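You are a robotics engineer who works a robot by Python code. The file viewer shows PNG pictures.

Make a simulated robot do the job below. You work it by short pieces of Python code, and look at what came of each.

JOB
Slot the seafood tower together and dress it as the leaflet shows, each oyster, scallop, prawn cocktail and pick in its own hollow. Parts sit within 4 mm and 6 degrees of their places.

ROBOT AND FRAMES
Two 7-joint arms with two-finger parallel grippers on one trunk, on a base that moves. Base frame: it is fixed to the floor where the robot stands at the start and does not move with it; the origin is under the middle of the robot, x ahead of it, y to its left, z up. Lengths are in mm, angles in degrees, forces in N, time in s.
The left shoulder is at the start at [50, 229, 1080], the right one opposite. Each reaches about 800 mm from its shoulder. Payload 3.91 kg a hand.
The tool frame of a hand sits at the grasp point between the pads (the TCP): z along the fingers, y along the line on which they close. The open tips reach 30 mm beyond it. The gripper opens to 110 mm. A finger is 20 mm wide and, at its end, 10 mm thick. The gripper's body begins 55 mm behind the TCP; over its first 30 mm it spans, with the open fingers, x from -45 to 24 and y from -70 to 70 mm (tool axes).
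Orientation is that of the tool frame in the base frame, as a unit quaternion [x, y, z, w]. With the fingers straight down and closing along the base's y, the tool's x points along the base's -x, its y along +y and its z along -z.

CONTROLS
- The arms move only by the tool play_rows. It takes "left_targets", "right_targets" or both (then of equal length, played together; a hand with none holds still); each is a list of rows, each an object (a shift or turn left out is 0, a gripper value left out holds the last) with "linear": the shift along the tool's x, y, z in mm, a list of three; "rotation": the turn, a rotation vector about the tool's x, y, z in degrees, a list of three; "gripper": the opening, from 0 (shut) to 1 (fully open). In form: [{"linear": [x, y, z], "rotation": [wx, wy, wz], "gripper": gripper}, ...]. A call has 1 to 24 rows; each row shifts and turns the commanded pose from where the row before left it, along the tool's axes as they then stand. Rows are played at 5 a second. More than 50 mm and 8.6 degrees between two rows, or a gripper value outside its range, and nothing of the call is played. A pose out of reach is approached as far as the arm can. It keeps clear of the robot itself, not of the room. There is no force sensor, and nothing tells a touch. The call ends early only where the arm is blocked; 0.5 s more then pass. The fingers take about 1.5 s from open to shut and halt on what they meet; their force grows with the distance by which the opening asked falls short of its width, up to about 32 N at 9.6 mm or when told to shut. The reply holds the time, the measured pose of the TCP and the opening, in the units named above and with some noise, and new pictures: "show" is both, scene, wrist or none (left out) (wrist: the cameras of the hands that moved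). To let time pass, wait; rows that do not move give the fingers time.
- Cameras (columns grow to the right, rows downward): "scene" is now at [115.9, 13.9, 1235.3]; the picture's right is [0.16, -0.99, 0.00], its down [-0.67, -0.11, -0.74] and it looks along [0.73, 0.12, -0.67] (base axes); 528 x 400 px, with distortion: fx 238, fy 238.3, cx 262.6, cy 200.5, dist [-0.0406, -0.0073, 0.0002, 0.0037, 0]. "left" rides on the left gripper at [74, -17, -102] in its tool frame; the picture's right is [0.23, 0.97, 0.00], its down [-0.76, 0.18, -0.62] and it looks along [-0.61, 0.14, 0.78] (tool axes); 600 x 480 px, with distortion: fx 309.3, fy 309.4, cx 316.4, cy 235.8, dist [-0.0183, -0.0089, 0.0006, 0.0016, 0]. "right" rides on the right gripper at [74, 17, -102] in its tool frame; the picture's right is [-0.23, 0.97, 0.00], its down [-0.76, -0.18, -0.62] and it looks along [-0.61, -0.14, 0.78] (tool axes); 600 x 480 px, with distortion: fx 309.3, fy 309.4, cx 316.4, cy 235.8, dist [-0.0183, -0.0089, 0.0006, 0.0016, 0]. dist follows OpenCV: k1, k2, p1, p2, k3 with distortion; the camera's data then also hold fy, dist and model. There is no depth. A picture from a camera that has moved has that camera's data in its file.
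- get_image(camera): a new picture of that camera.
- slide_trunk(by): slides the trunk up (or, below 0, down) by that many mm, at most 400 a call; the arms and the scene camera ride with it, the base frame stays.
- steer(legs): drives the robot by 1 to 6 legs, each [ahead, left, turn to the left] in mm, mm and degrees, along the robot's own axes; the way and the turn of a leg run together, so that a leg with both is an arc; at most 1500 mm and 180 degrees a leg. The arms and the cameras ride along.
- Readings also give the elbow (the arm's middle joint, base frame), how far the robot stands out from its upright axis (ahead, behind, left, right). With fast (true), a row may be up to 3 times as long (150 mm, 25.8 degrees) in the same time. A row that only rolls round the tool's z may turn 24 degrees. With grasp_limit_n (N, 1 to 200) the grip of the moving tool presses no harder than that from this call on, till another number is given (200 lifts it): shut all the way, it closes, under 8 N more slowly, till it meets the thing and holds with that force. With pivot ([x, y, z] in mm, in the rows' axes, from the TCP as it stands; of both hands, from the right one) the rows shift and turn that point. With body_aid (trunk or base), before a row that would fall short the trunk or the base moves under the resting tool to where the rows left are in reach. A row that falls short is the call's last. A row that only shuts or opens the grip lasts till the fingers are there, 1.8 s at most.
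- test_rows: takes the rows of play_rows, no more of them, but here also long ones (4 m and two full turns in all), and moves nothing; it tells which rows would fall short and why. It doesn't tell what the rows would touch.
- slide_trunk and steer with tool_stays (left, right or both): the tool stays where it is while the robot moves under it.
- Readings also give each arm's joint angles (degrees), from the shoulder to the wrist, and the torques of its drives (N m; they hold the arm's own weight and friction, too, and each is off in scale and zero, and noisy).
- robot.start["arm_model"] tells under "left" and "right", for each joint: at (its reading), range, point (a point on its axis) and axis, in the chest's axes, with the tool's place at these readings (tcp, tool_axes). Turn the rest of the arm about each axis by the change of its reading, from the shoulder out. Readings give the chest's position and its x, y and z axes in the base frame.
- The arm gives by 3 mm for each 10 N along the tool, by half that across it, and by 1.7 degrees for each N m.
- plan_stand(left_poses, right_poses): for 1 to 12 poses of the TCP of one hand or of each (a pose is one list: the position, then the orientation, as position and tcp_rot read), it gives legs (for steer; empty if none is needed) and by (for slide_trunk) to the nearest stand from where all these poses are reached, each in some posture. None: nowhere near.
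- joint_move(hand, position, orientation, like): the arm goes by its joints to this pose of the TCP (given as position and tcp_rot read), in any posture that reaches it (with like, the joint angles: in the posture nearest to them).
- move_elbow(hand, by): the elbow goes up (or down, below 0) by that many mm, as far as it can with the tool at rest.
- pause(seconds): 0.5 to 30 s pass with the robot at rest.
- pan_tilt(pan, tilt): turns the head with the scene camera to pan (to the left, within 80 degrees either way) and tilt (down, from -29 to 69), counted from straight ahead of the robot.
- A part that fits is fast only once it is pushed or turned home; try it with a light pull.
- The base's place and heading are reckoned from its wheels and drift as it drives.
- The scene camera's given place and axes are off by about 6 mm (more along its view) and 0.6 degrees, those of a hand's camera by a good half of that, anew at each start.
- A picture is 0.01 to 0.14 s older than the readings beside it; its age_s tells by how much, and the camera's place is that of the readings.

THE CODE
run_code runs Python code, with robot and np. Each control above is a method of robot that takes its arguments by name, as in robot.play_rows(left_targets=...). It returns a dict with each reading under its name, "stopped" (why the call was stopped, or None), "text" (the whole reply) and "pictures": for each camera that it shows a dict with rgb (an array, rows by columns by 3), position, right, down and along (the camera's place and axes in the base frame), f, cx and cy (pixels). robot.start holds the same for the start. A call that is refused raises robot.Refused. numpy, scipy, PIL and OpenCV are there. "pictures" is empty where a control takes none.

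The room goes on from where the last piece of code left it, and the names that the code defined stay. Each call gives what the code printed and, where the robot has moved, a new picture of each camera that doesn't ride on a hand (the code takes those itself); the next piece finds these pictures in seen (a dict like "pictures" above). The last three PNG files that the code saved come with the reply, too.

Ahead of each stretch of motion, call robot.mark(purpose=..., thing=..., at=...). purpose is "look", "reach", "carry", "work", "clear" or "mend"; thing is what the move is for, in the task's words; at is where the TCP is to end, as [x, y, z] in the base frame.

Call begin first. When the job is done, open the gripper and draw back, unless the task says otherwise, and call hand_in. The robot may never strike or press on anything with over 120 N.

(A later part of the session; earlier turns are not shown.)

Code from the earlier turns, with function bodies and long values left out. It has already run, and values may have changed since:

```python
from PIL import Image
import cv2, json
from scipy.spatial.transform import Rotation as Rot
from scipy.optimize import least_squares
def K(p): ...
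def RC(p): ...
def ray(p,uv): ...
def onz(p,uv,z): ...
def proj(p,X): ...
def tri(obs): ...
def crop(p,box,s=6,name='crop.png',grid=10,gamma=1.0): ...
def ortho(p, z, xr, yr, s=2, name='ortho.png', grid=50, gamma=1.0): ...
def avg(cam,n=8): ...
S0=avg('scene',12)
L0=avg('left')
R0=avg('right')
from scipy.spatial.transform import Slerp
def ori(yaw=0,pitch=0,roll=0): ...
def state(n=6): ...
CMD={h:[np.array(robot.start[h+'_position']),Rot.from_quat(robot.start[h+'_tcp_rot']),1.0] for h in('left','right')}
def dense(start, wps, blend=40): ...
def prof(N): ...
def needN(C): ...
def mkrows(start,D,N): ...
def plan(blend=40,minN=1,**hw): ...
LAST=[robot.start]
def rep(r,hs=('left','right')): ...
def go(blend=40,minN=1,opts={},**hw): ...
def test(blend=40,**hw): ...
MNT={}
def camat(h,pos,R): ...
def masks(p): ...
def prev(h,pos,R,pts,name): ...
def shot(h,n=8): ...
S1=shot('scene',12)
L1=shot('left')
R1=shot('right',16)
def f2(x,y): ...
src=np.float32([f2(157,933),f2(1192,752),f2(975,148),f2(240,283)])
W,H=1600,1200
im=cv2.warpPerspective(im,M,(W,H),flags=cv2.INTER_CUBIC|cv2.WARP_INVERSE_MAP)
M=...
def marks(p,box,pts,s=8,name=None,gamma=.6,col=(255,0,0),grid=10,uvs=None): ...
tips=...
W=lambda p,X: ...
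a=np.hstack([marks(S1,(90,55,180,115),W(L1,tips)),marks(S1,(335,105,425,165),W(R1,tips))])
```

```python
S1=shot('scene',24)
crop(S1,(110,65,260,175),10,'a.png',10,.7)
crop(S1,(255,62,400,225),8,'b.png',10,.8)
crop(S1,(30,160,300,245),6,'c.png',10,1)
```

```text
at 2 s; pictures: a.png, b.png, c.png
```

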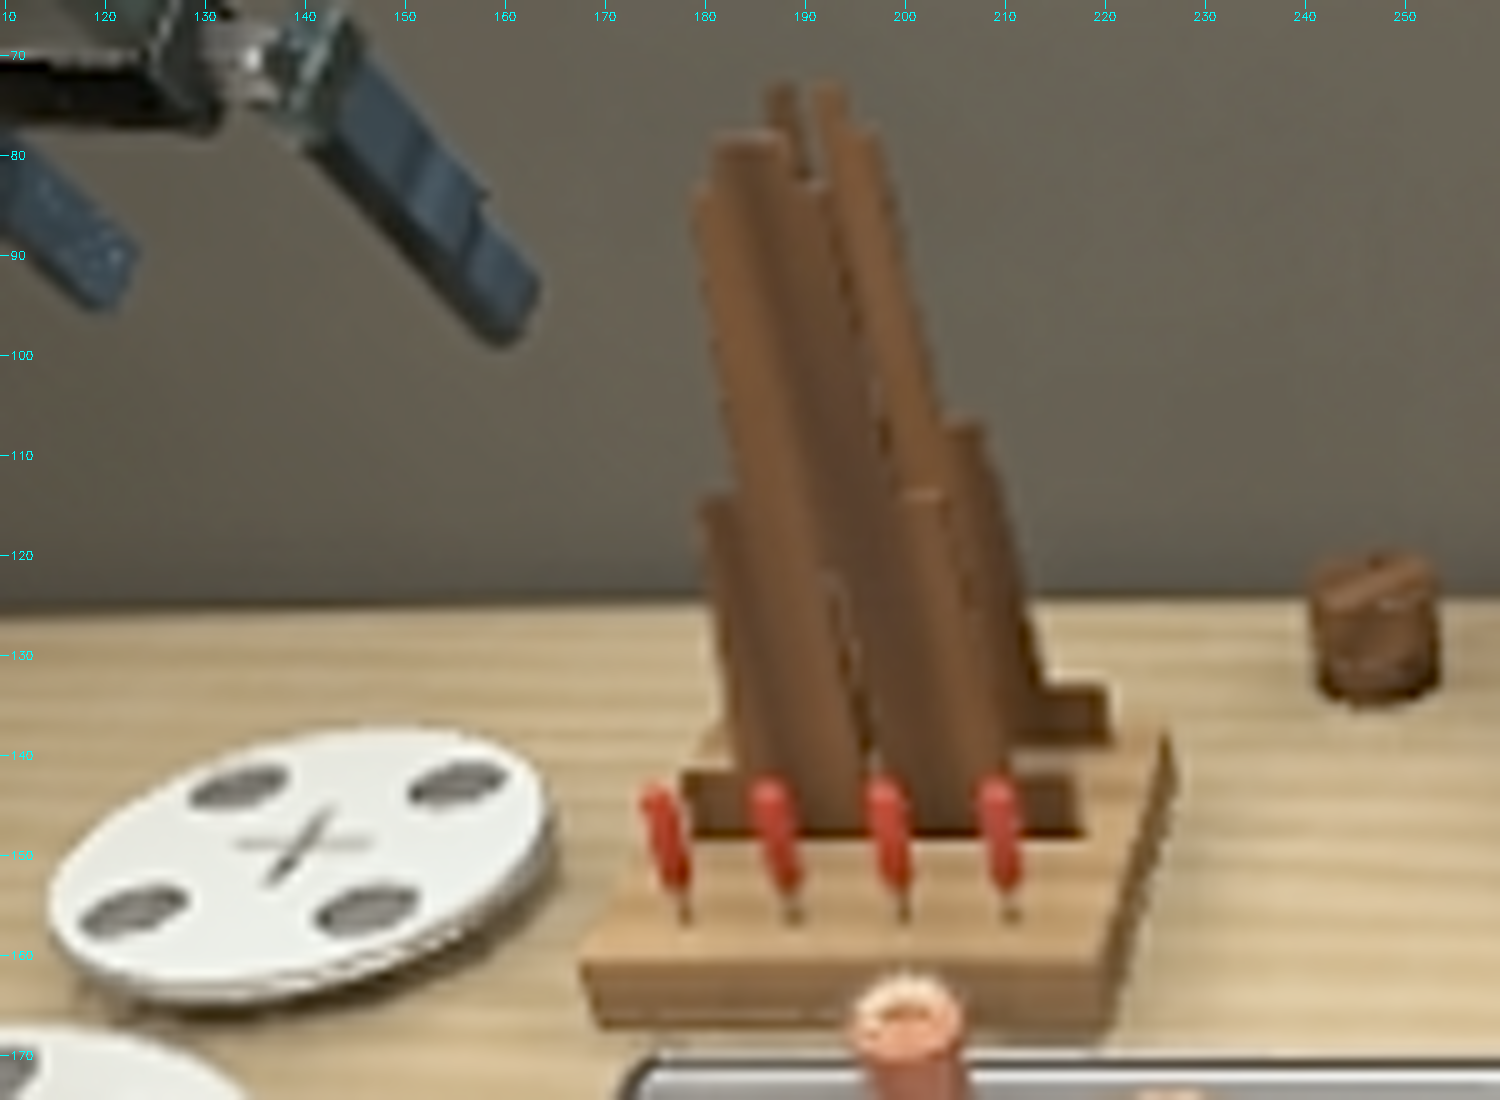

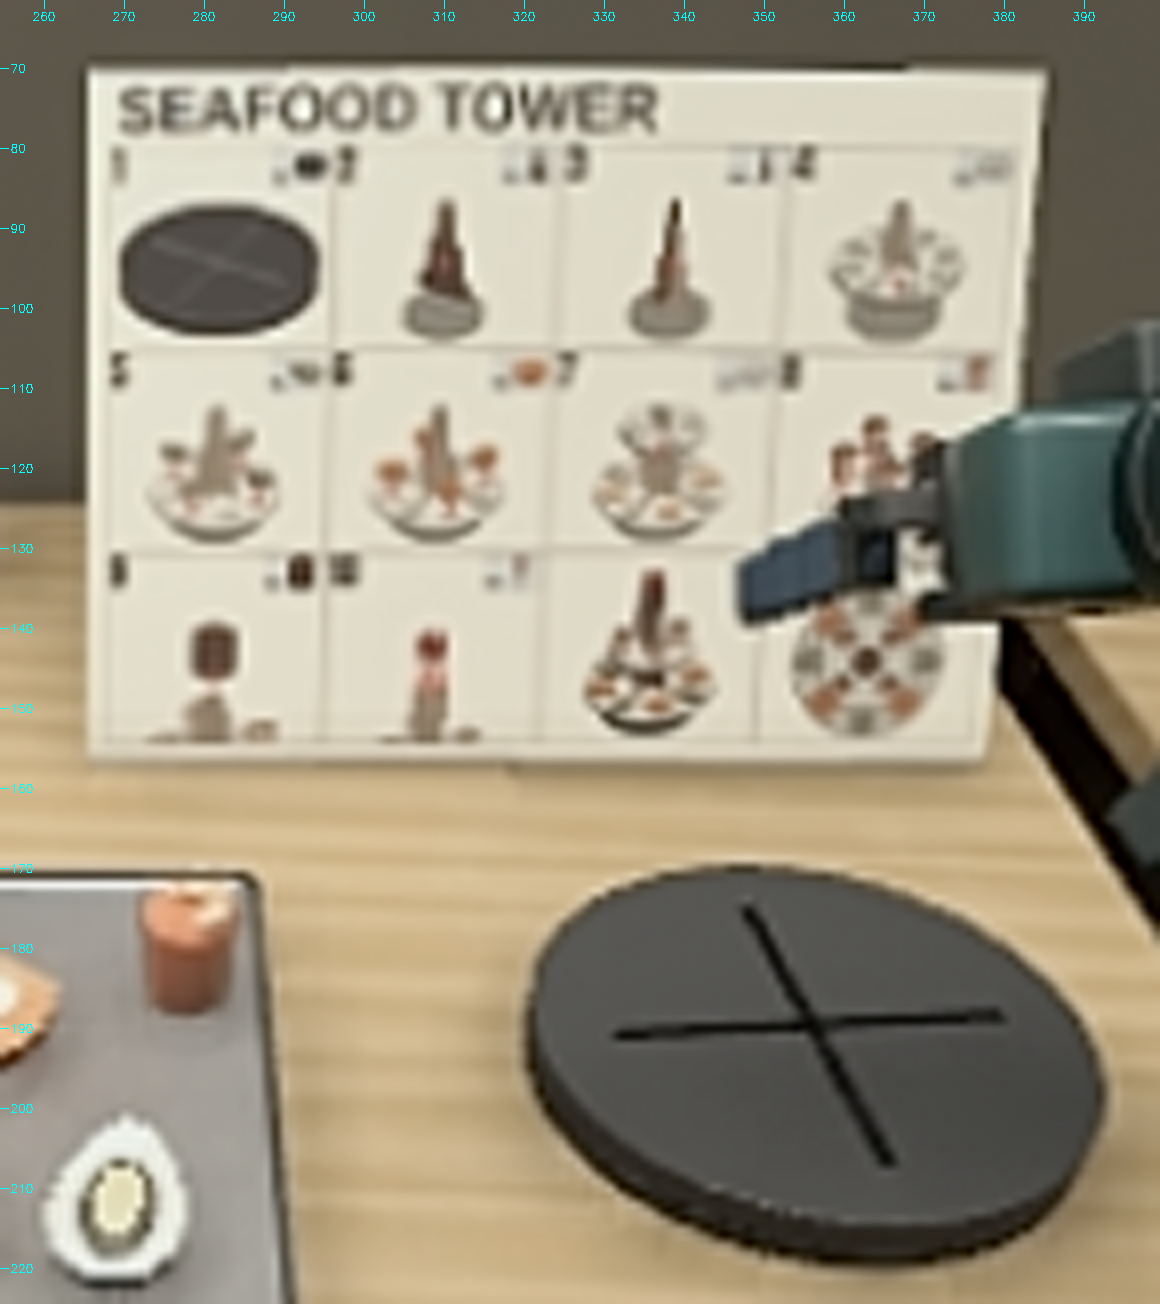

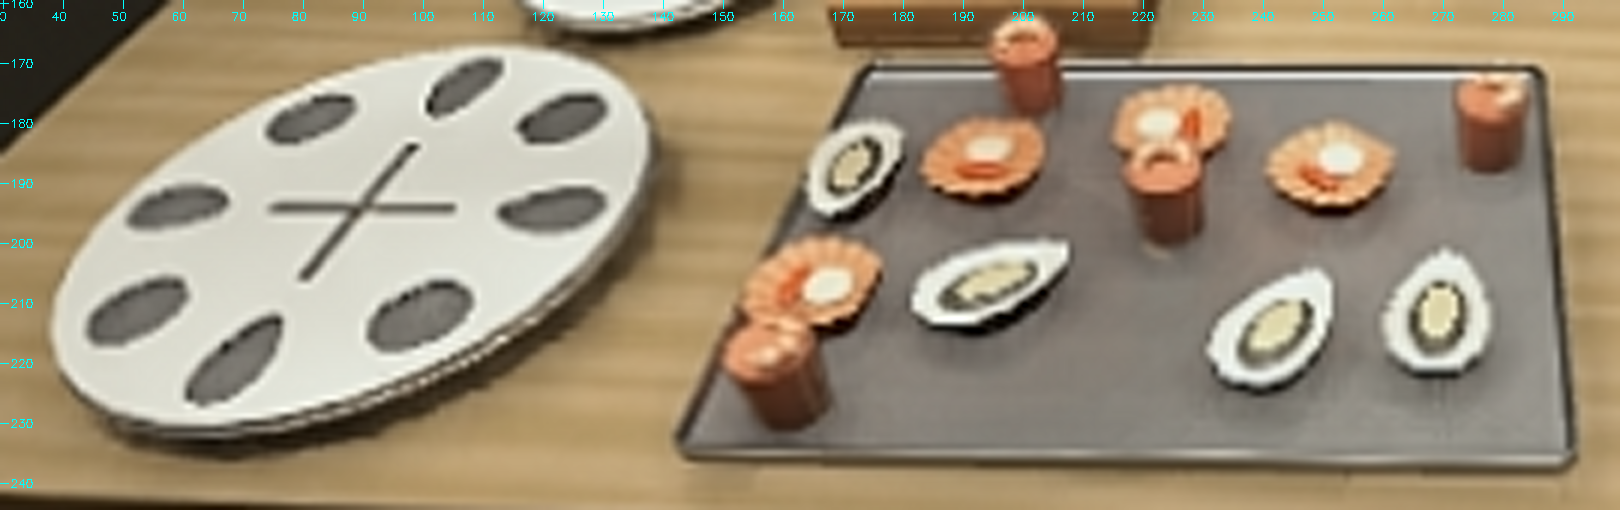

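```python
def orthon(M):
    U,_,V=np.linalg.svd(M);return U@V
NM={}
for h,sg in(('left',-1),('right',1)):
    NM[h]=(np.array([73.9,17.25*sg,-102.]),orthon(np.array([[-.2276*sg,.9738,0],[-.7630,-.1783*sg,-.6213],[-.6050,-.1414*sg,.7836]]).T))
def toolof(p):
    t,M=NM[p['cam']];R=orthon(RC(p))@M.T
    return np.array(p['position'])-R@t,Rot.from_matrix(R)
S0['cam']='scene';L0['cam']='left';R0['cam']='right'
PIC=dict(S0=S0,L0=L0,R0=R0,S1=S1,L1=L1,R1=R1)
for n in('L0','R0','L1','R1'):
    a,b=toolof(PIC[n]);print(n,a,b.as_quat()*100, PIC[n].get('tcp'),PIC[n].get('cmd',[0])[0])
CAL={c:np.zeros(6) for c in('scene','left','right')}
def cal(p,C=None):
    if isinstance(p,str):p=PIC[p]
    c=(C or CAL)[p['cam']];q=dict(p);R=orthon(RC(p))
    q['position']=np.array(p['position'])+R@c[:3];A=R@Rot.from_rotvec(np.radians(c[3:6])).as_matrix()
    q['right'],q['down'],q['along']=A.T;return q
OBS=[];TOBS=[]
def add(pic,org,s,sig=.4,**pts):
    for k,(x,y) in pts.items():
        OBS[:]=[o for o in OBS if not(o[0]==pic and o[1]==k)]
        OBS.append((pic,k,np.array([org[0]+x/s-.5,org[1]+y/s-.5]),sig))
add('S1',(110,65),10,.35,rFLt=(580,962),rFLb=(600,1030),rFRt=(1108,961),rFRb=(1108,1030),ph1=(686,917),ph2=(793,915),ph3=(903,915),ph4=(1011,914),
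 pt1=(655,800),pt2=(768,797),pt3=(882,796),pt4=(996,795),sFL=(133,912),sFR=(366,910),sBL=(238,787),sBR=(457,783),sC=(302,844),
 BtL=(716,138),BtR=(785,136),B2L=(695,188),B1L=(699,497),B1R=(943,493),BfL=(680,772),BfR=(1075,773),ApL=(780,85),ApR=(828,82))
add('L1',(220,0),5,.5,rFLt=(933,113),rFLb=(937,22),rFRt=(123,106),rFRb=(148,18),ph1=(767,210),ph2=(601,208),ph3=(440,206),ph4=(282,204),
 pt1=(739,372),pt2=(565,364),pt3=(397,360),pt4=(234,353),BtL=(455,1249),BtR=(356,1240),B2L=(507,1188),B1L=(645,818),B1R=(306,797),BfL=(795,482),BfR=(264,463),ApL=(468,1308),ApR=(408,1303))
add('L1',(410,0),7,.4,sFL=(1068,421),sFR=(505,393),sBL=(789,789),sBR=(329,762),sC=(654,612))
add('S1',(255,62),8,.35,lTR=(1048,70),lBL=(88,758),lBR=(985,758),lab=(867,661),l9=(214,651),l6i=(530,373),l9i=(300,573),bC=(817,1025),bF=(745,904),bN=(890,1167),bL=(613,1036),bR=(1005,1015))
add('R1',(560,320),-3,.5,lBL=(157,933),lBR=(1192,752),lTR=(975,148),lab=(1012,659),l9=(302,773),l6i=(604,439),l9i=(396,669))
add('R0',(160,100),3,.5,bC=(480,489),bN=(423,400),bF=(533,564),bR=(374,528),bL=(600,447),o2=(1077,137),s2=(1224,342))
add('L0',(170,130),3,.5,gC=(1154,397),gN=(1204,327),gF=(1101,461),gR=(1061,392),gL=(1236,404),gFR=(1093,277),gBL=(1195,492),o1=(138,222),o2=(288,211),o3=(562,282),o4=(699,412),s1=(250,393),s2=(421,440),s3=(572,424),s4=(710,287))
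add('S1',(30,160),6,.35,gC=(361,208),gN=(302,280),gF=(415,144),gL=(269,208),gR=(456,208),gFR=(419,316),gBL=(310,118),o1=(1438,312),o2=(1278,327),o3=(992,281),o4=(855,165),s1=(1340,158),s2=(1159,122),s3=(989,149),s4=(823,285))
# (picture, picture giving the hand's pose, tool point, uv, sigma)
for X,uv in[((10,-55,30),(196.7,139.0)),((-10,-55,30),(197.0,178.3)),((10,55,30),(435.8,190.5)),((-10,55,30),(418.5,221.3))]: TOBS.append(('L1','L1',np.array(X,float),np.array(uv),.7))
for X,uv in[((10,-55,30),(213.8,197.8)),((-10,-55,30),(228.6,227.5)),((10,55,30),(445.8,148.7)),((-10,55,30),(445.6,187.3))]: TOBS.append(('R1','R1',np.array(X,float),np.array(uv),.7))
TOBS.append(('S1','L1',np.array([10,55,30.]),np.array([119.9,95.8]),1));TOBS.append(('S1','L1',np.array([-10,55,30.]),np.array([123.3,89.3]),1))
LEVEL=[['bC','bF','bN','bL','bR'],['gC','gN','gF','gR','gL','gFR','gBL','sFL','sFR','sBL','sBR','sC'],['ph1','ph2','ph3','ph4','rFLt','rFRt'],['pt1','pt2','pt3','pt4'],['o1','o2','o3','o4'],['s1','s2','s3','s4'],['BtL','BtR','ApL','ApR'],['rFLb','rFRb']]
PTS={}
def BA(verbose=True):
    names=sorted({o[1] for o in OBS if sum(q[1]==o[1] for q in OBS)>1});idx={n:i for i,n in enumerate(names)}
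    X0=np.array([tri([(cal(o[0]),o[2]) for o in OBS if o[1]==n])[0] for n in names])
    cams=['scene','left','right'];pics=sorted({o[0] for o in OBS}|{o[0] for o in TOBS})
    grp={pc:[o for o in OBS if o[0]==pc and o[1] in idx] for pc in pics}
    TW=[toolof(PIC[o[1]]) for o in TOBS]
    def res(x,det=False):
        C={c:x[6*i:6*i+6] for i,c in enumerate(cams)};dz=x[18];dx=x[19];dy=x[20];X=x[21:].reshape(-1,3);out=[];D=[]
        P={pc:cal(pc,C) for pc in pics}
        for pc in pics:
            g=grp[pc]
            if g:
                e=proj(P[pc],X[[idx[o[1]] for o in g]])-np.array([o[2] for o in g]);out.append((e/np.array([o[3] for o in g])[:,None]).ravel())
                D+=[(pc,o[1],q) for o,q in zip(g,e)]
        for o,(t,R) in zip(TOBS,TW):
            Y=o[2]+np.array([np.sign(o[2][0])*dx,np.sign(o[2][1])*dy,dz]);e=proj(P[o[0]],t+R.apply(Y))-o[3];out.append(e/o[4]);D.append((o[0],str(o[2]),e))
        for c in cams: out.append(C[c]/(np.array([4,4,7,.6,.6,.6]) if c=='scene' else np.array([2.5,2.5,4,.4,.4,.4])))
        out.append([dz/.7,dx/.4,dy/.4])
        for L in LEVEL:
            z=X[[idx[n] for n in L if n in idx],2]
            if len(z)>1: out.append((z-z.mean())/.4)
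        return D if det else np.concatenate(out)
    s=least_squares(res,np.r_[np.concatenate([CAL[c] for c in cams]),0,0,0,X0.ravel()],loss='soft_l1',f_scale=2,x_scale='jac')
    cov=np.linalg.pinv(s.jac.T@s.jac);sd=np.sqrt(np.diag(cov))
    for i,c in enumerate(cams): CAL[c]=s.x[6*i:6*i+6].copy();print(c,CAL[c],'+-',sd[6*i:6*i+6])
    print('finger',s.x[18:21],'cost',s.cost,len(s.fun)-len(s.x))
    for n in names: PTS[n]=s.x[21+3*idx[n]:24+3*idx[n]].copy()
    for pc,n,e in res(s.x,True):
        if np.abs(e).max()>1: print('  resid',pc,n,e)
    if verbose:
        for n in (names if verbose is True else verbose): print(n,PTS[n],'+-',sd[21+3*idx[n]:24+3*idx[n]])
BA()
```

```text
L0 [ 372.49  189.57 1059.13] [ -0.03 100.     0.04   0.15] None 0
R0 [ 406.73  -95.56 1080.63] [ -0.01 100.    -0.11   0.06] None 0
L1 [ 630.53  411.76 1078.9 ] [ 6.62 95.19 -2.11 29.83] [ 629.2  410.1 1078.6] [ 630.  410. 1080.]
R1 [ 685.26 -166.84  972.6 ] [-13.28  88.12   6.71  44.88] [ 685.1 -164.9  972.9] [ 685. -165.  975.]
scene [-1.63 -2.41  2.74 -0.06 -0.89  0.36] +- [1.55 2.16 1.91 0.17 0.11 0.08]
left [ 0.64  1.59  5.43 -0.1  -0.45 -0.05] +- [0.45 0.68 0.88 0.19 0.14 0.11]
right [-6.14 -1.23  0.53 -0.02  0.22  0.09] +- [0.62 0.73 0.94 0.21 0.2  0.12]
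finger [-0.19 -0.37  0.39] cost 36.30387838428703 118
  resid S1 rFRt [-1.19 -0.32]
  resid R1 [-10.  55.  30.] [-0.69 -1.2 ]
ApL [ 932.06  412.96 1028.31] +- [3.09 0.88 0.96]
ApR [ 935.18  396.48 1028.4 ] +- [3.01 0.86 0.96]
B1L [862.85 440.   911.4 ] +- [3.14 0.96 1.88]
B1R [871.93 352.66 913.5 ] +- [2.61 0.87 1.61]
B2L [ 868.54  418.15 1012.32] +- [3.08 0.78 1.19]
BfL [851.46 468.51 810.2 ] +- [3.05 1.2  2.56]
BfR [876.26 321.87 806.5 ] +- [2.59 1.05 2.13]
BtL [ 870.02  407.89 1028.33] +- [2.57 0.74 0.93]
BtR [ 872.29  384.47 1028.54] +- [2.53 0.74 0.94]
bC [ 710.62 -165.85  771.43] +- [4.74 2.04 3.96]
bF [ 784.56 -146.64  771.43] +- [5.61 1.99 3.96]
bL [693.43 -89.84 771.4 ] +- [4.49 1.52 3.95]
bN [ 636.   -181.86  771.4 ] +- [3.9  2.07 3.95]
bR [ 728.03 -238.    771.41] +- [4.99 2.68 3.96]
gBL [628.88 730.89 775.42] +- [2.87 4.   2.5 ]
gC [564.15 646.52 775.43] +- [2.39 3.51 2.5 ]
gF [617.23 652.23 775.41] +- [2.69 3.43 2.5 ]
gFR [498.34 558.14 775.41] +- [1.95 2.93 2.5 ]
gL [557.47 698.16 775.4 ] +- [2.42 3.85 2.5 ]
gN [512.62 638.19 775.37] +- [2.14 3.49 2.5 ]
gR [572.57 592.35 775.4 ] +- [2.37 3.07 2.5 ]
l6i [996.38 -44.67 904.93] +- [3.67 1.54 1.46]
l9 [916.    86.15 797.63] +- [2.48 1.84 1.69]
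l9i [940.59  49.99 827.6 ] +- [2.74 1.78 1.62]
lBL [884.8  140.86 752.99] +- [2.3  1.9  1.82]
lBR [ 947.67 -276.05  752.69] +- [13.09  3.28  7.44]
lTR [1088.22 -253.76 1016.55] +- [4.93 1.76 1.53]
lab [ 961.53 -214.46  791.85] +- [7.6  1.36 3.59]
o1 [578.99  81.36 771.32] +- [2.21 1.06 2.46]
o2 [556.43 152.48 771.28] +- [1.86 0.92 2.43]
o3 [566.91 295.74 771.27] +- [2.15 1.4  2.47]
o4 [638.59 401.16 771.29] +- [2.67 2.06 2.47]
ph1 [795.54 446.82 782.75] +- [1.82 0.96 1.58]
ph2 [801.3  407.38 782.77] +- [1.82 0.93 1.58]
ph3 [806.94 367.83 782.74] +- [1.81 0.94 1.58]
ph4 [812.31 328.11 782.78] +- [1.8  0.99 1.58]
pt1 [794.79 444.21 833.51] +- [1.8  0.87 1.45]
pt2 [799.69 404.43 833.53] +- [1.78 0.84 1.44]
pt3 [805.42 364.98 833.5 ] +- [1.77 0.86 1.44]
pt4 [810.18 325.53 833.48] +- [1.76 0.92 1.43]
rFLb [767.55 477.64 751.16] +- [1.92 1.07 1.94]
rFLt [765.9  477.2  782.56] +- [1.73 0.99 1.59]
rFRb [792.34 290.51 751.21] +- [1.89 1.06 1.91]
rFRt [791.59 290.53 782.46] +- [1.74 1.15 1.59]
s1 [679.58 147.23 774.09] +- [3.33 1.04 3.04]
s2 [694.58 249.22 774.04] +- [3.09 1.39 3.02]
s3 [660.84 332.28 774.07] +- [3.17 1.85 3.05]
s4 [549.99 371.23 774.09] +- [2.3  2.11 3.05]
sBL [878.53 686.28 775.42] +- [3.19 2.47 2.49]
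sBR [891.   593.67 775.43] +- [3.14 1.82 2.48]
sC [839.43 632.94 775.42] +- [2.82 2.07 2.49]
sFL [785.91 673.1  775.4 ] +- [2.51 2.37 2.49]
sFR [798.41 581.02 775.4 ] +- [2.46 1.69 2.48]
at 2 s; pictures: none, as the robot has not moved
```

```python
for i in range(5):
    r=robot.pause(seconds=0.5)
    s=''
    for h in('left','right'):
        p=robot.get_image(camera=h)['pictures'][h];p['cam']=h;a,b=toolof(p)
        s+=f"{r[h+'_position']} {a} {(b*Rot.from_quat(r[h+'_tcp_rot']).inv()).as_rotvec(degrees=True)} | "
    print(s,r['chest position'],r['robot x, y, heading'])
print(r['text'])
```

```text
[629.1, 410.0, 1078.6] [ 630.49  411.63 1078.87] [ 0.08 -0.12  0.19] | [684.8, -164.8, 972.9] [ 684.98 -166.66  972.67] [0.   0.04 0.02] |  [0.0, -0.9, 1080.6] [4.5, -1.9, -0.1]
[629.1, 410.0, 1078.6] [ 630.39  411.75 1078.96] [ 0.06 -0.22  0.2 ] | [684.8, -164.8, 973.0] [ 684.98 -166.58  972.75] [-0.08  0.03 -0.04] |  [0.0, -0.9, 1080.6] [4.5, -1.9, -0.1]
[629.1, 410.0, 1078.7] [ 630.39  411.75 1078.96] [ 0.06 -0.11  0.2 ] | [684.8, -164.7, 973.0] [ 684.98 -166.58  972.75] [-0.08  0.03 -0.04] |  [0.0, -0.9, 1080.6] [4.5, -1.9, -0.1]
[629.1, 410.0, 1078.7] [ 630.39  411.64 1078.96] [ 0.07 -0.11  0.2 ] | [684.8, -164.7, 973.0] [ 684.98 -166.58  972.75] [-0.08  0.03 -0.04] |  [0.0, -0.9, 1080.6] [4.5, -1.9, -0.1]
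[629.1, 410.0, 1078.7] [ 630.39  411.63 1078.96] [ 0.07 -0.11  0.2 ] | [684.8, -164.7, 973.0] [ 684.98 -166.58  972.74] [-0.08  0.04 -0.04] |  [0.0, -0.9, 1080.6] [4.5, -1.9, -0.1]
time: 4.8
left_position: [629.1, 410.0, 1078.7]
left_tcp_rot: [0.067, 0.952, -0.022, 0.298]
left_gripper_width: 110.1
left_joint angles: [100.4, 53.4, -76.8, 65.8, 84.2, -77.6, 4.4]
left_joint torques: [14.35, -2.22, 5.98, 0.59, -0.06, 0.54, -0.13]
left_elbow: [246.6, 467.1, 1124.1]
right_position: [684.8, -164.7, 973.0]
right_tcp_rot: [-0.132, 0.881, 0.068, 0.449]
right_gripper_width: 109.8
right_joint angles: [91.6, 37.8, -91.6, 81.4, -120.4, 43.2, -139.4]
right_joint torques: [14.66, 0.73, 8.57, 0.75, -0.3, -0.56, 0.16]
right_elbow: [309.7, -404.4, 1090.0]
trunk travel left (down, up): [-300.0, 203.0]
robot x, y, heading: [4.5, -1.9, -0.1]
stands out: [733.0, 295.0, 530.0, 466.0]
chest position: [0.0, -0.9, 1080.6]
chest axes: [[1.0, 0.0, 0.0], [0.0, 1.0, 0.0], [0.0, 0.0, 1.0]]
head pan, tilt: [9.1, 42.3]
at 5 s; pictures: scene
```

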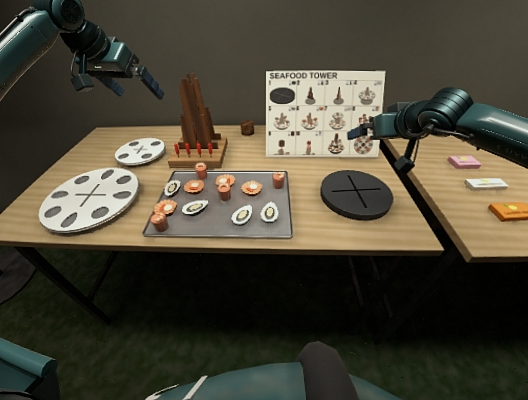

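```python
YT=8.0
U=np.array([np.cos(np.radians(YT)),np.sin(np.radians(YT)),0]);V=np.array([-U[1],U[0],0]);Z=np.array([0,0,1.])
def planeview(p,O,ea,eb,ar,br,s=3,name=None,grid=20,gamma=1.0,cross=True):
    # picture right = ea, picture up = eb
    a=np.arange(ar[0],ar[1],1/s);b=np.arange(br[1],br[0],-1/s);A,B=np.meshgrid(a,b)
    uv=proj(p,np.array(O)+A[...,None]*np.array(ea)+B[...,None]*np.array(eb)).astype(np.float32)
    im=np.clip(cv2.remap(p['rgb'].astype(np.float32),uv[...,0],uv[...,1],cv2.INTER_CUBIC),0,255)
    im=(255*(im/255)**gamma).astype(np.uint8).copy()
    if grid:
        ga=range(int(-(-ar[0]//grid)*grid),int(ar[1]),grid);gb=range(int(-(-br[0]//grid)*grid),int(br[1]),grid)
        for x in ga: cv2.putText(im,str(x),(int((x-ar[0])*s)-10,12),0,.38,(0,255,255),1)
        for y in gb: cv2.putText(im,str(y),(2,int((br[1]-y)*s)+4),0,.38,(0,255,255),1)
        if cross:
            for x in ga:
                for y in gb: cv2.drawMarker(im,(int(round((x-ar[0])*s)),int(round((br[1]-y)*s))),(0,255,255),0,3,1)
    if name: Image.fromarray(im).save(name)
    return im
def save(name,*ims,v=False):
    if v:
        w=max(i.shape[1] for i in ims);ims=[np.pad(i,((0,4),(0,w-i.shape[1]),(0,0))) for i in ims];Image.fromarray(np.vstack(ims)).save(name)
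    else:
        h=max(i.shape[0] for i in ims);ims=[np.pad(i,((0,h-i.shape[0]),(0,4),(0,0))) for i in ims];Image.fromarray(np.hstack(ims)).save(name)
c=cal('L1')
for n,q in dict(BslotR=(272,382),BslotL=(813,399),AslotR=(316,549),AslotL=(789,572),rBL=(840,629)).items():
    X=onz(c,(220+q[0]/5-.5,q[1]/5-.5),782.6);print(n,X,X@U,X@V)
for n in['BtL','BtR','ApL','ApR','ph1','ph4','rFLt','rFRt','sC','gC','bC']: print(n,PTS[n]@U,PTS[n]@V)
for uv in[(0,241.5),(443,250),(96,126.5),(260,124)]:
    X=onz(cal('S1'),uv,751);print('table',X,X@U,X@V)
OB=U*915+V*271.3;OA=U*980+V*271
save('a.png',planeview(c,OB,-V,Z,(-90,90),(770,1040),4,gamma=.7),planeview(c,OA,-V,Z,(-90,90),(770,1040),4,gamma=.7))
save('b.png',planeview(cal('S1'),PTS['gC'],-V,U,(-170,170),(-190,170),2.2),planeview(c,PTS['sC'],-V,U,(-130,130),(-130,130),3))
M2=M.copy() if 0 else cv2.getPerspectiveTransform(np.float32([[0,1200],[1600,1200],[1600,0],[0,0]]),src)
im=R1['rgb'].astype(np.float32); im=im+2.0*(im-cv2.GaussianBlur(im,(0,0),1.0))
im=cv2.warpPerspective(im,M2@np.array([[1/2.,0,820],[0,1/2.,830],[0,0,1]]),(1520,700),flags=cv2.INTER_LANCZOS4|cv2.WARP_INVERSE_MAP)
Image.fromarray(np.clip(im,0,255).astype(np.uint8)).save('c.png')
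```

```text
BslotR [871.03 320.3  782.6 ] 907.1293319248689 195.95894837234283
BslotL [850.14 471.22 782.6 ] 907.4522305766325 348.32111261814094
AslotR [939.68 328.91 782.6 ] 976.3082491081306 194.93227755819768
AslotL [919.21 480.61 782.6 ] 977.1521738594193 348.00502330978685
rBL [942.63 503.01 782.6 ] 1003.4583401936997 366.93086633863373
BtL 918.3208549842776 282.83321656813905
BtR 917.3121610012581 259.32540376600514
ApL 980.4571431913392 279.22246312382947
ApR 981.2595224345014 262.4670519424091
ph1 849.9830434338751 331.75848910888135
ph4 850.0687822194348 211.8635637611111
rFLt 824.8629997713444 365.9583684512889
rFRt 824.315589078755 177.53686684040153
sC 919.3505289275114 509.95900582204325
gC 648.6345009221951 561.709125009046
bC 680.6200848484467 -263.1322064113964
table [363.84 816.73 751.  ] 473.9634399002485 758.1426292674491
table [ 529.51 -359.32  751.  ] 474.3486316155383 -429.52137912843807
table [1055.41 1021.28  751.  ] 1187.2719402327843 864.4563502161985
table [1165.71  211.75  751.  ] 1183.8317327513362 47.45708036212799
at 5 s; pictures: a.png, b.png, c.png
```

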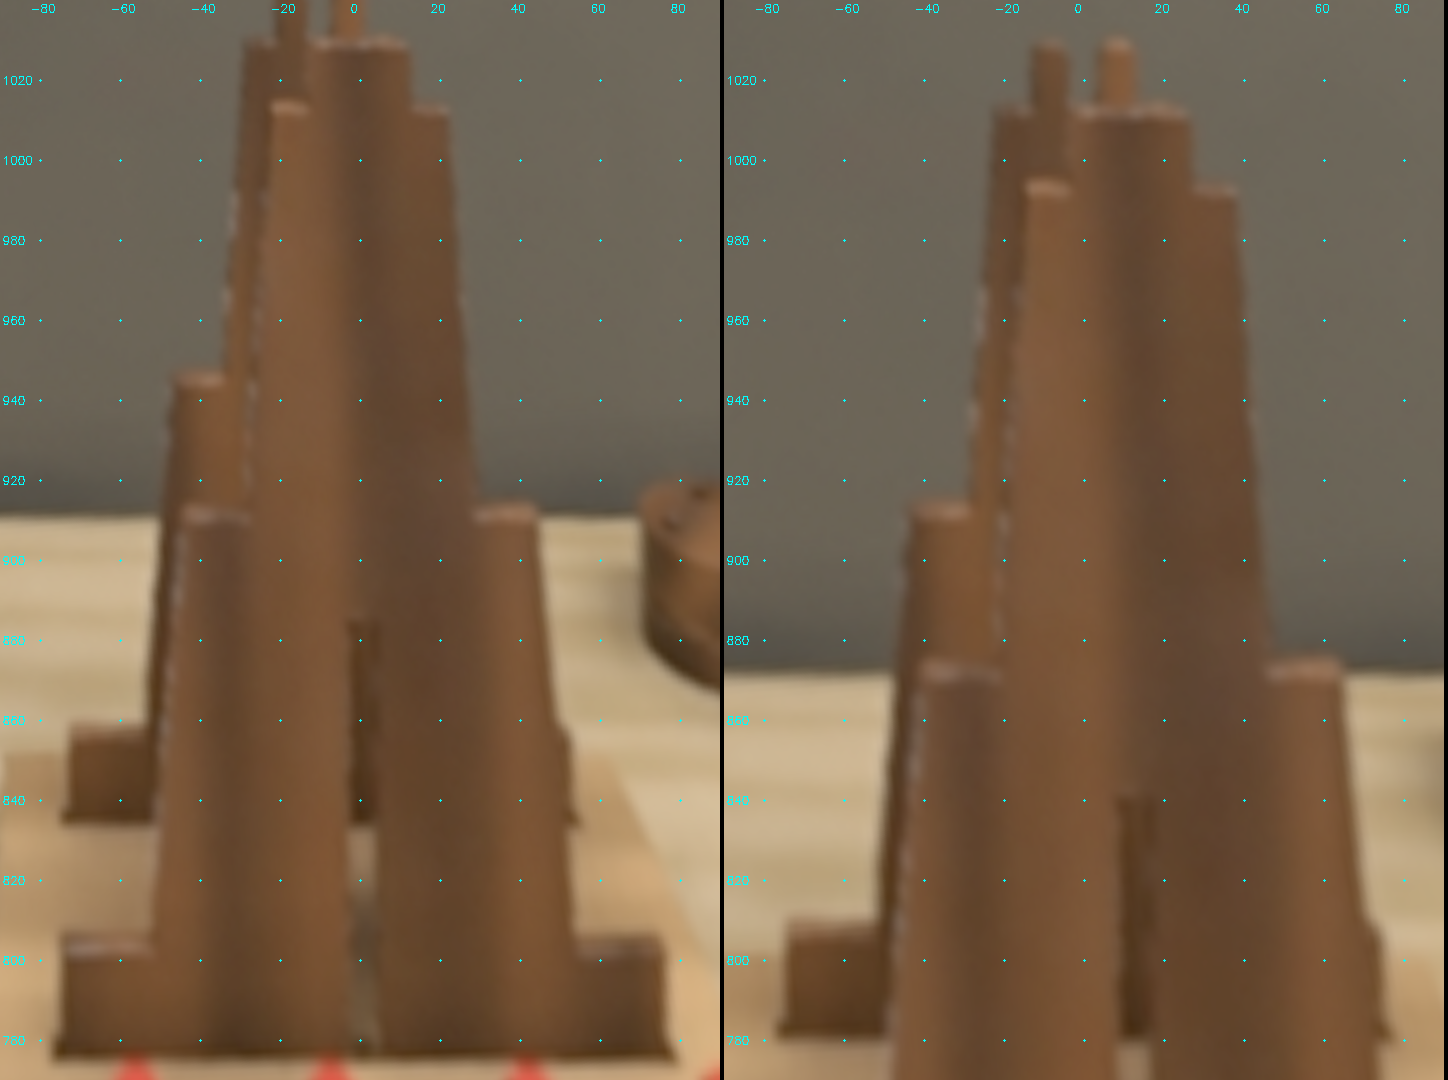

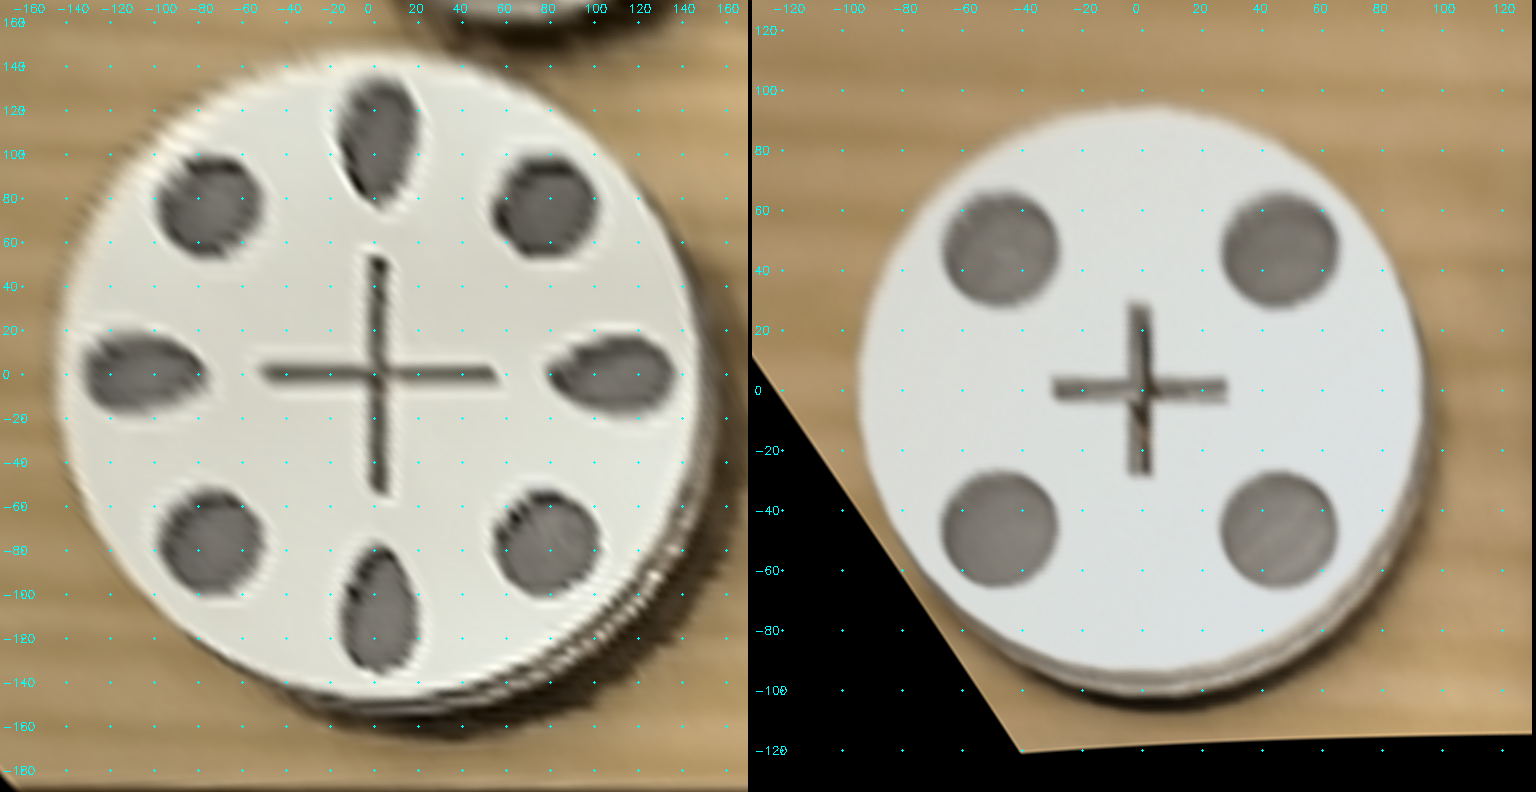

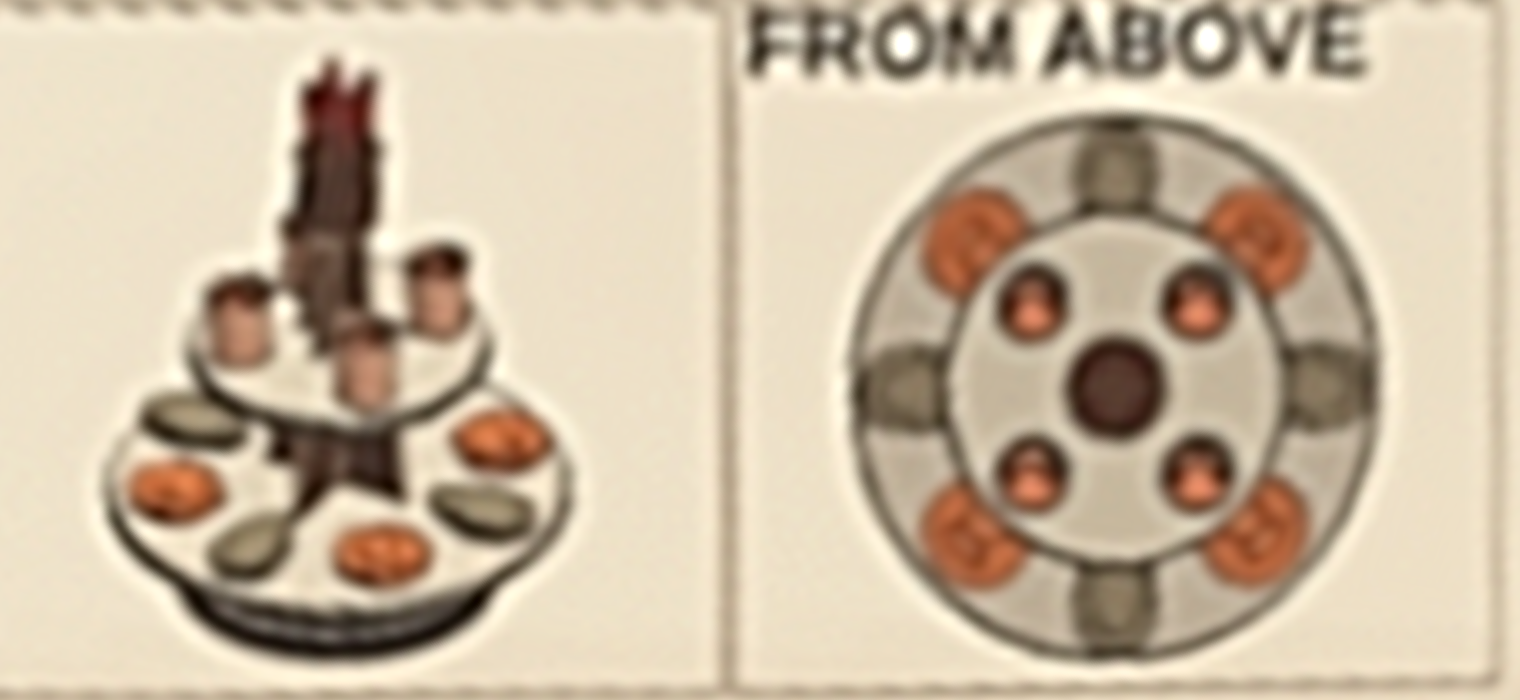

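```python
AM=robot.start['arm_model']
def rodr(a,t):
    Kx=np.array([[0,-a[2],a[1]],[a[2],0,-a[0]],[-a[1],a[0],0]]);return np.eye(3)+np.sin(t)*Kx+(1-np.cos(t))*Kx@Kx
AMn={h:dict(at=np.array(m['at']),P=np.array(m['point']),A=np.array(m['axis'])/np.linalg.norm(m['axis'],axis=1)[:,None],tcp=np.array(m['tcp']),R=orthon(np.array(m['tool_axes']).T),rng=np.array(m['range'])) for h,m in AM.items()}
def fk(h,q,full=False):
    m=AMn[h];R=np.eye(3);t=np.zeros(3);Ps=[];As=[]
    for i in range(7):
        Ps.append(R@m['P'][i]+t);As.append(R@m['A'][i])
        Ri=rodr(m['A'][i],np.radians(q[i]-m['at'][i]));t=R@(m['P'][i]-Ri@m['P'][i])+t;R=R@Ri
    out=(R@m['tcp']+t,R@m['R'])
    return out+(np.array(Ps),np.array(As)) if full else out
def ik(h,pos,R,q0,it=60,center=0.02):
    # chest axes
    m=AMn[h];q=np.array(q0,float);lo,hi=m['rng'].T;Rm=R.as_matrix()
    for k in range(it):
        p,Rc,Ps,As=fk(h,q,True);e=np.r_[(pos-p)/300,Rot.from_matrix(Rm@Rc.T).as_rotvec()]
        J=np.vstack([np.cross(As,p-Ps).T/300,As.T])
        Ji=J.T@np.linalg.inv(J@J.T+1e-3*np.eye(6));dq=Ji@e
        if k<it-8:
            s=(q-(lo+hi)/2)/((hi-lo)/2);dq+=(np.eye(7)-Ji@J)@(-center*10*s**5)
        n=np.abs(dq).max()
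        if n>.3:dq*=.3/n
        q=np.clip(q+np.degrees(dq),lo+1,hi-1)
    p,Rc,Ps,As=fk(h,q,True)
    err=np.linalg.norm(pos-p)+5*np.degrees(Rot.from_matrix(Rm@Rc.T).magnitude())
    return q,err,np.minimum(q-lo,hi-q).min(),Ps[3]
def tochest(st,pos,R):
    # st: x,y,heading,chest z
    Rz=Rot.from_euler('z',-st[2],degrees=True);return Rz.apply(np.array(pos,float)-[st[0],st[1],st[3]]),Rz*R
def T(u,v,z): return U*u+V*v+Z*z
def standT(u,v,psi,z): p=T(u,v,0);return (p[0],p[1],YT+psi,z)
def chain(h,st,poses,q0=None,show=True,steps=4):
    q=np.array(LAST[0][h+'_joint angles'] if q0 is None else q0);out=[]
    prev=None
    for n,pos,R in poses:
        pc,Rc=tochest(st,pos,R)
        if prev is None: a,b=fk(h,q);prev=(a,Rot.from_matrix(b))
        for s in np.linspace(0,1,steps+1)[1:]:
            q,e,mg,el=ik(h,prev[0]+(pc-prev[0])*s,Slerp([0,1],Rot.concatenate([prev[1],Rc]))(s),q,it=15 if s<1 else 30)
        prev=(pc,Rc);out.append((q,e,mg))
        if show: print(f'{n:10s} err {e:5.1f} margin {mg:4.0f} q',q.round(),'elbow(chest)',el.round())
    return out
a,b=fk('left',LAST[0]['left_joint angles']);print(a+[0,0,1080.6],LAST[0]['left_position'])
X,e=tri([(cal('S1'),(110+1374/10-.5,65+578/10-.5)),(cal('L1'),(220+143/5-.5,775/5-.5))]);print('cap top',X,X@U,X@V,e)
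X=onz(cal('L1'),(220+160/5-.5,640/5-.5),751);print('cap foot front',X,X@U,X@V)
crop(S1,(0,230,528,400),3,'a.png',20,.4)
for uv in[(109,323),(378,342),(350,332)]:
    X=onz(cal('S1'),uv,0);print('leg',X@U,X@V)
st=standT(250,27,-30,1230);print(st)
bC=PTS['bC']
_=chain('left',st,[('preA',T(981,271,1090),ori(-82,0)),('A',T(981,271,1005),ori(-82,0)),('out',T(981,110,1070),ori(-82,0)),('mid',T(800,0,1080),ori(-80,0)),('baseA',bC+[0,0,240],ori(-77,0)),
 ('preB',T(911,300,1080),ori(-82,20)),('B',T(911,292,990),ori(-82,20)),('Bup',bC+[-20,-5,480],ori(13,20)),('Bdown',bC+[-20,-5,215],ori(13,20))])
```

```text
[ 629.46  410.29 1077.01] [629.2, 410.1, 1078.6]
cap top [1073.14  251.9   797.64] 1097.754412149629 100.0993392748375 [array([-0. ,  0.2]), array([-0.1,  0.3])]
cap foot front [1046.26  253.97  751.  ] 1071.4203645211594 105.88998757936226
leg 540.3115933462216 817.0423592851693
leg 493.08325362105364 -512.7133565373662
leg 537.5977890888413 -391.09404395935564
(np.float64(243.80934345947082), np.float64(61.53051309603876), -22.0, 1230)
preA       err   0.0 margin   18 q [ 95.  59. -87.  44.  87. -97. -74.] elbow(chest) [227. 484.  16.]
A          err   0.0 margin   27 q [ 82.  59. -82.  45.  86. -88. -74.] elbow(chest) [225. 485. -22.]
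out        err   0.0 margin   21 q [ 92.  42. -86.  44.  87. -94. -59.] elbow(chest) [292. 424.   8.]
mid        err   0.0 margin   23 q [ 98.  49. -94.  95.  95. -92. -13.] elbow(chest) [265. 451.  29.]
baseA      err   0.0 margin   25 q [ 88.   2. -93.  64.  90. -86.   7.] elbow(chest) [360. 219.  -9.]
preB       err   0.0 margin   25 q [ 84.  81. -77.  67. 106. -90. -73.] elbow(chest) [119. 532.  -2.]
B          err   0.0 margin   37 q [ 65.  79. -71.  67. 107. -78. -76.] elbow(chest) [122. 530. -26.]
Bup        err   0.0 margin   15 q [ 121.   -5.  -97.   61.  101. -100.   99.] elbow(chest) [315. 180. 155.]
Bdown      err   0.0 margin   21 q [  89.   -2. -101.   74.   73.  -87.  113.] elbow(chest) [359. 197. -11.]
at 5 s; pictures: a.png
```

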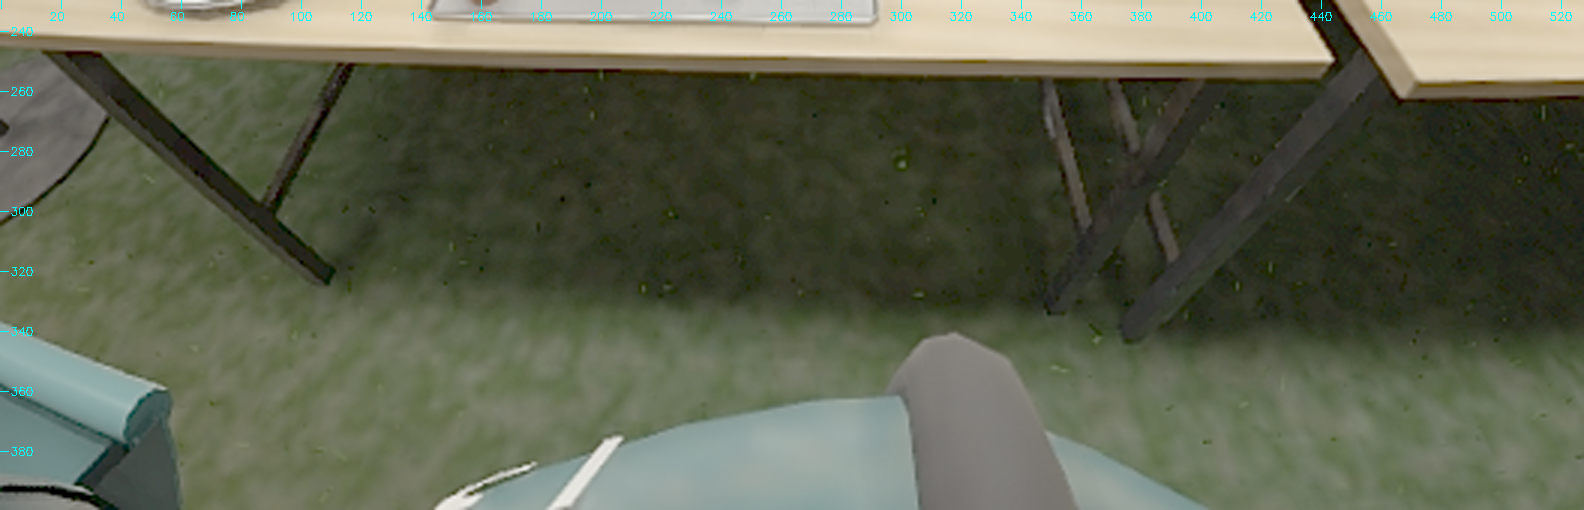

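```python
def chestpose(r):
    A=np.array(r['chest axes']).T;return np.array(r['chest position']),Rot.from_euler('z',r['robot x, y, heading'][2],degrees=True)
def ride(fn,**kw):
    r0=LAST[0];r=fn(**kw)
    for h in('left','right'):
        R0_=Rot.from_quat(r0[h+'_tcp_rot']);R1_=Rot.from_quat(r[h+'_tcp_rot'])
        if kw.get('tool_stays') in(h,'both'): continue
        dy=r['robot x, y, heading'][2]-r0['robot x, y, heading'][2];D=Rot.from_euler('z',dy,degrees=True)
        CMD[h][0]=np.array(r[h+'_position'])+D.apply(CMD[h][0]-np.array(r0[h+'_position']));CMD[h][1]=D*CMD[h][1]
    LAST[0]=r;rep(r);print(r['robot x, y, heading'],r['chest position'],r['trunk travel left (down, up)']);return r
def legto(st):
    x,y,hd=LAST[0]['robot x, y, heading'];th=st[2]-hd
    d=Rot.from_euler('z',-(hd+th/2),degrees=True).apply([st[0]-x,st[1]-y,0])/np.sinc(th/360)
    return [float(d[0]),float(d[1]),float(th)]
LAST[0]=r
robot.mark(purpose='reach',thing='panel with the top slot',at=[933,405,1090])
r=ride(robot.slide_trunk,by=150)
st=standT(247,27,-30,1230);lg=legto(st);print(lg)
r=ride(robot.steer,legs=[lg]);print(r['text'][:300])
S2=shot('scene',16);L2=shot('left');R2=shot('right');PIC.update(S2=S2,L2=L2,R2=R2)
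crop(S2,(0,0,528,400),3,'a.png',20,.8)
save('b.png',L2['rgb'][::-1,::-1],R2['rgb'][::-1,::-1])
```

```text
left t 7.2 pos [630.1, 410.3, 1227.7] err [-0.9  0.  -1.3] rot err [-0.07  0.35 -0.09] w 110.1 
   q [100.7, 53.5, -77.6, 65.9, 84.6, -77.1, 4.5] elb [247.7, 466.9, 1272.2] tq [14.96, -2.49, 6.11, 0.01, 0.01, 0.41, -0.18]
right t 7.2 pos [685.9, -164.0, 1123.2] err [-0.2  0.3 -2. ] rot err [0.08 0.   0.08] w 109.8 
   q [92.1, 37.7, -92.7, 81.3, -120.2, 42.6, -138.9] elb [306.6, -402.3, 1239.8] tq [15.21, 1.2, 9.04, 0.88, -0.19, -0.45, 0.11]
[4.5, -1.9, -0.1] [-0.6, -0.2, 1232.0] [-450.0, 53.0]
[221.22369222201846, 107.79771899228116, -21.9]
left t 13.6 pos [966.6, 224.9, 1228.2] err [-0.85  0.31 -1.3 ] rot err [-0.04  0.08 -0.3 ] w 110.1 
   q [100.8, 53.4, -77.6, 65.8, 84.6, -77.2, 4.4] elb [626.5, 411.8, 1272.1] tq [14.4, -2.4, 6.02, 0.43, -0.03, 0.51, -0.15]
right t 13.6 pos [818.2, -332.8, 1123.8] err [-0.09  0.35 -2.  ] rot err [ 0.08  0.1  -0.18] w 109.8 
   q [92.2, 37.6, -92.7, 81.2, -120.1, 42.7, -139.0] elb [382.1, -425.2, 1240.8] tq [14.67, 0.6, 8.55, 0.64, -0.29, -0.54, 0.15]
STOPPED stopped in leg 1: the robot was blocked (the scanner: something stands in the base's way); the commanded pose is now the measured one time: 13.6
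left_position: [966.6, 224.9, 1228.2]
left_tcp_rot: [0.233, 0.925, -0.074, 0.291]
left_gripper_width: 110.1
left_joint angles: [100.8, 53.4, -77.6, 65.8, 84.6, -77.2, 4.4]
left_joint torques: [14.4, -2.4, 6.02, 0.43, -0.03, 0.51, -0.15]
left_elbow: [626.5, 411.8, 1272.1]
right_position: [818.2, -332.8, 1123.8]
right_tcp_rot: [0.025, 0.891, -0.012, 0.453]
right_gripper_width: 109.8
right
[235.5, 60.5, -20.1] [233.4, 59.6, 1231.1] [-452.0, 51.0]
time: 13.6
left_position: [966.6, 224.9, 1228.2]
left_tcp_rot: [0.233, 0.925, -0.074, 0.291]
left_gripper_width: 110.1
left_joint angles: [100.8, 53.4, -77.6, 65.8, 84.6, -77.2, 4.4]
left_joint torques: [14.4, -2.4, 6.02, 0.43, -0.03, 0.51, -0.15]
left_elbow: [626.5, 411.8, 1272.1]
right_position: [
at 14 s; pictures: scene, a.png, b.png
```

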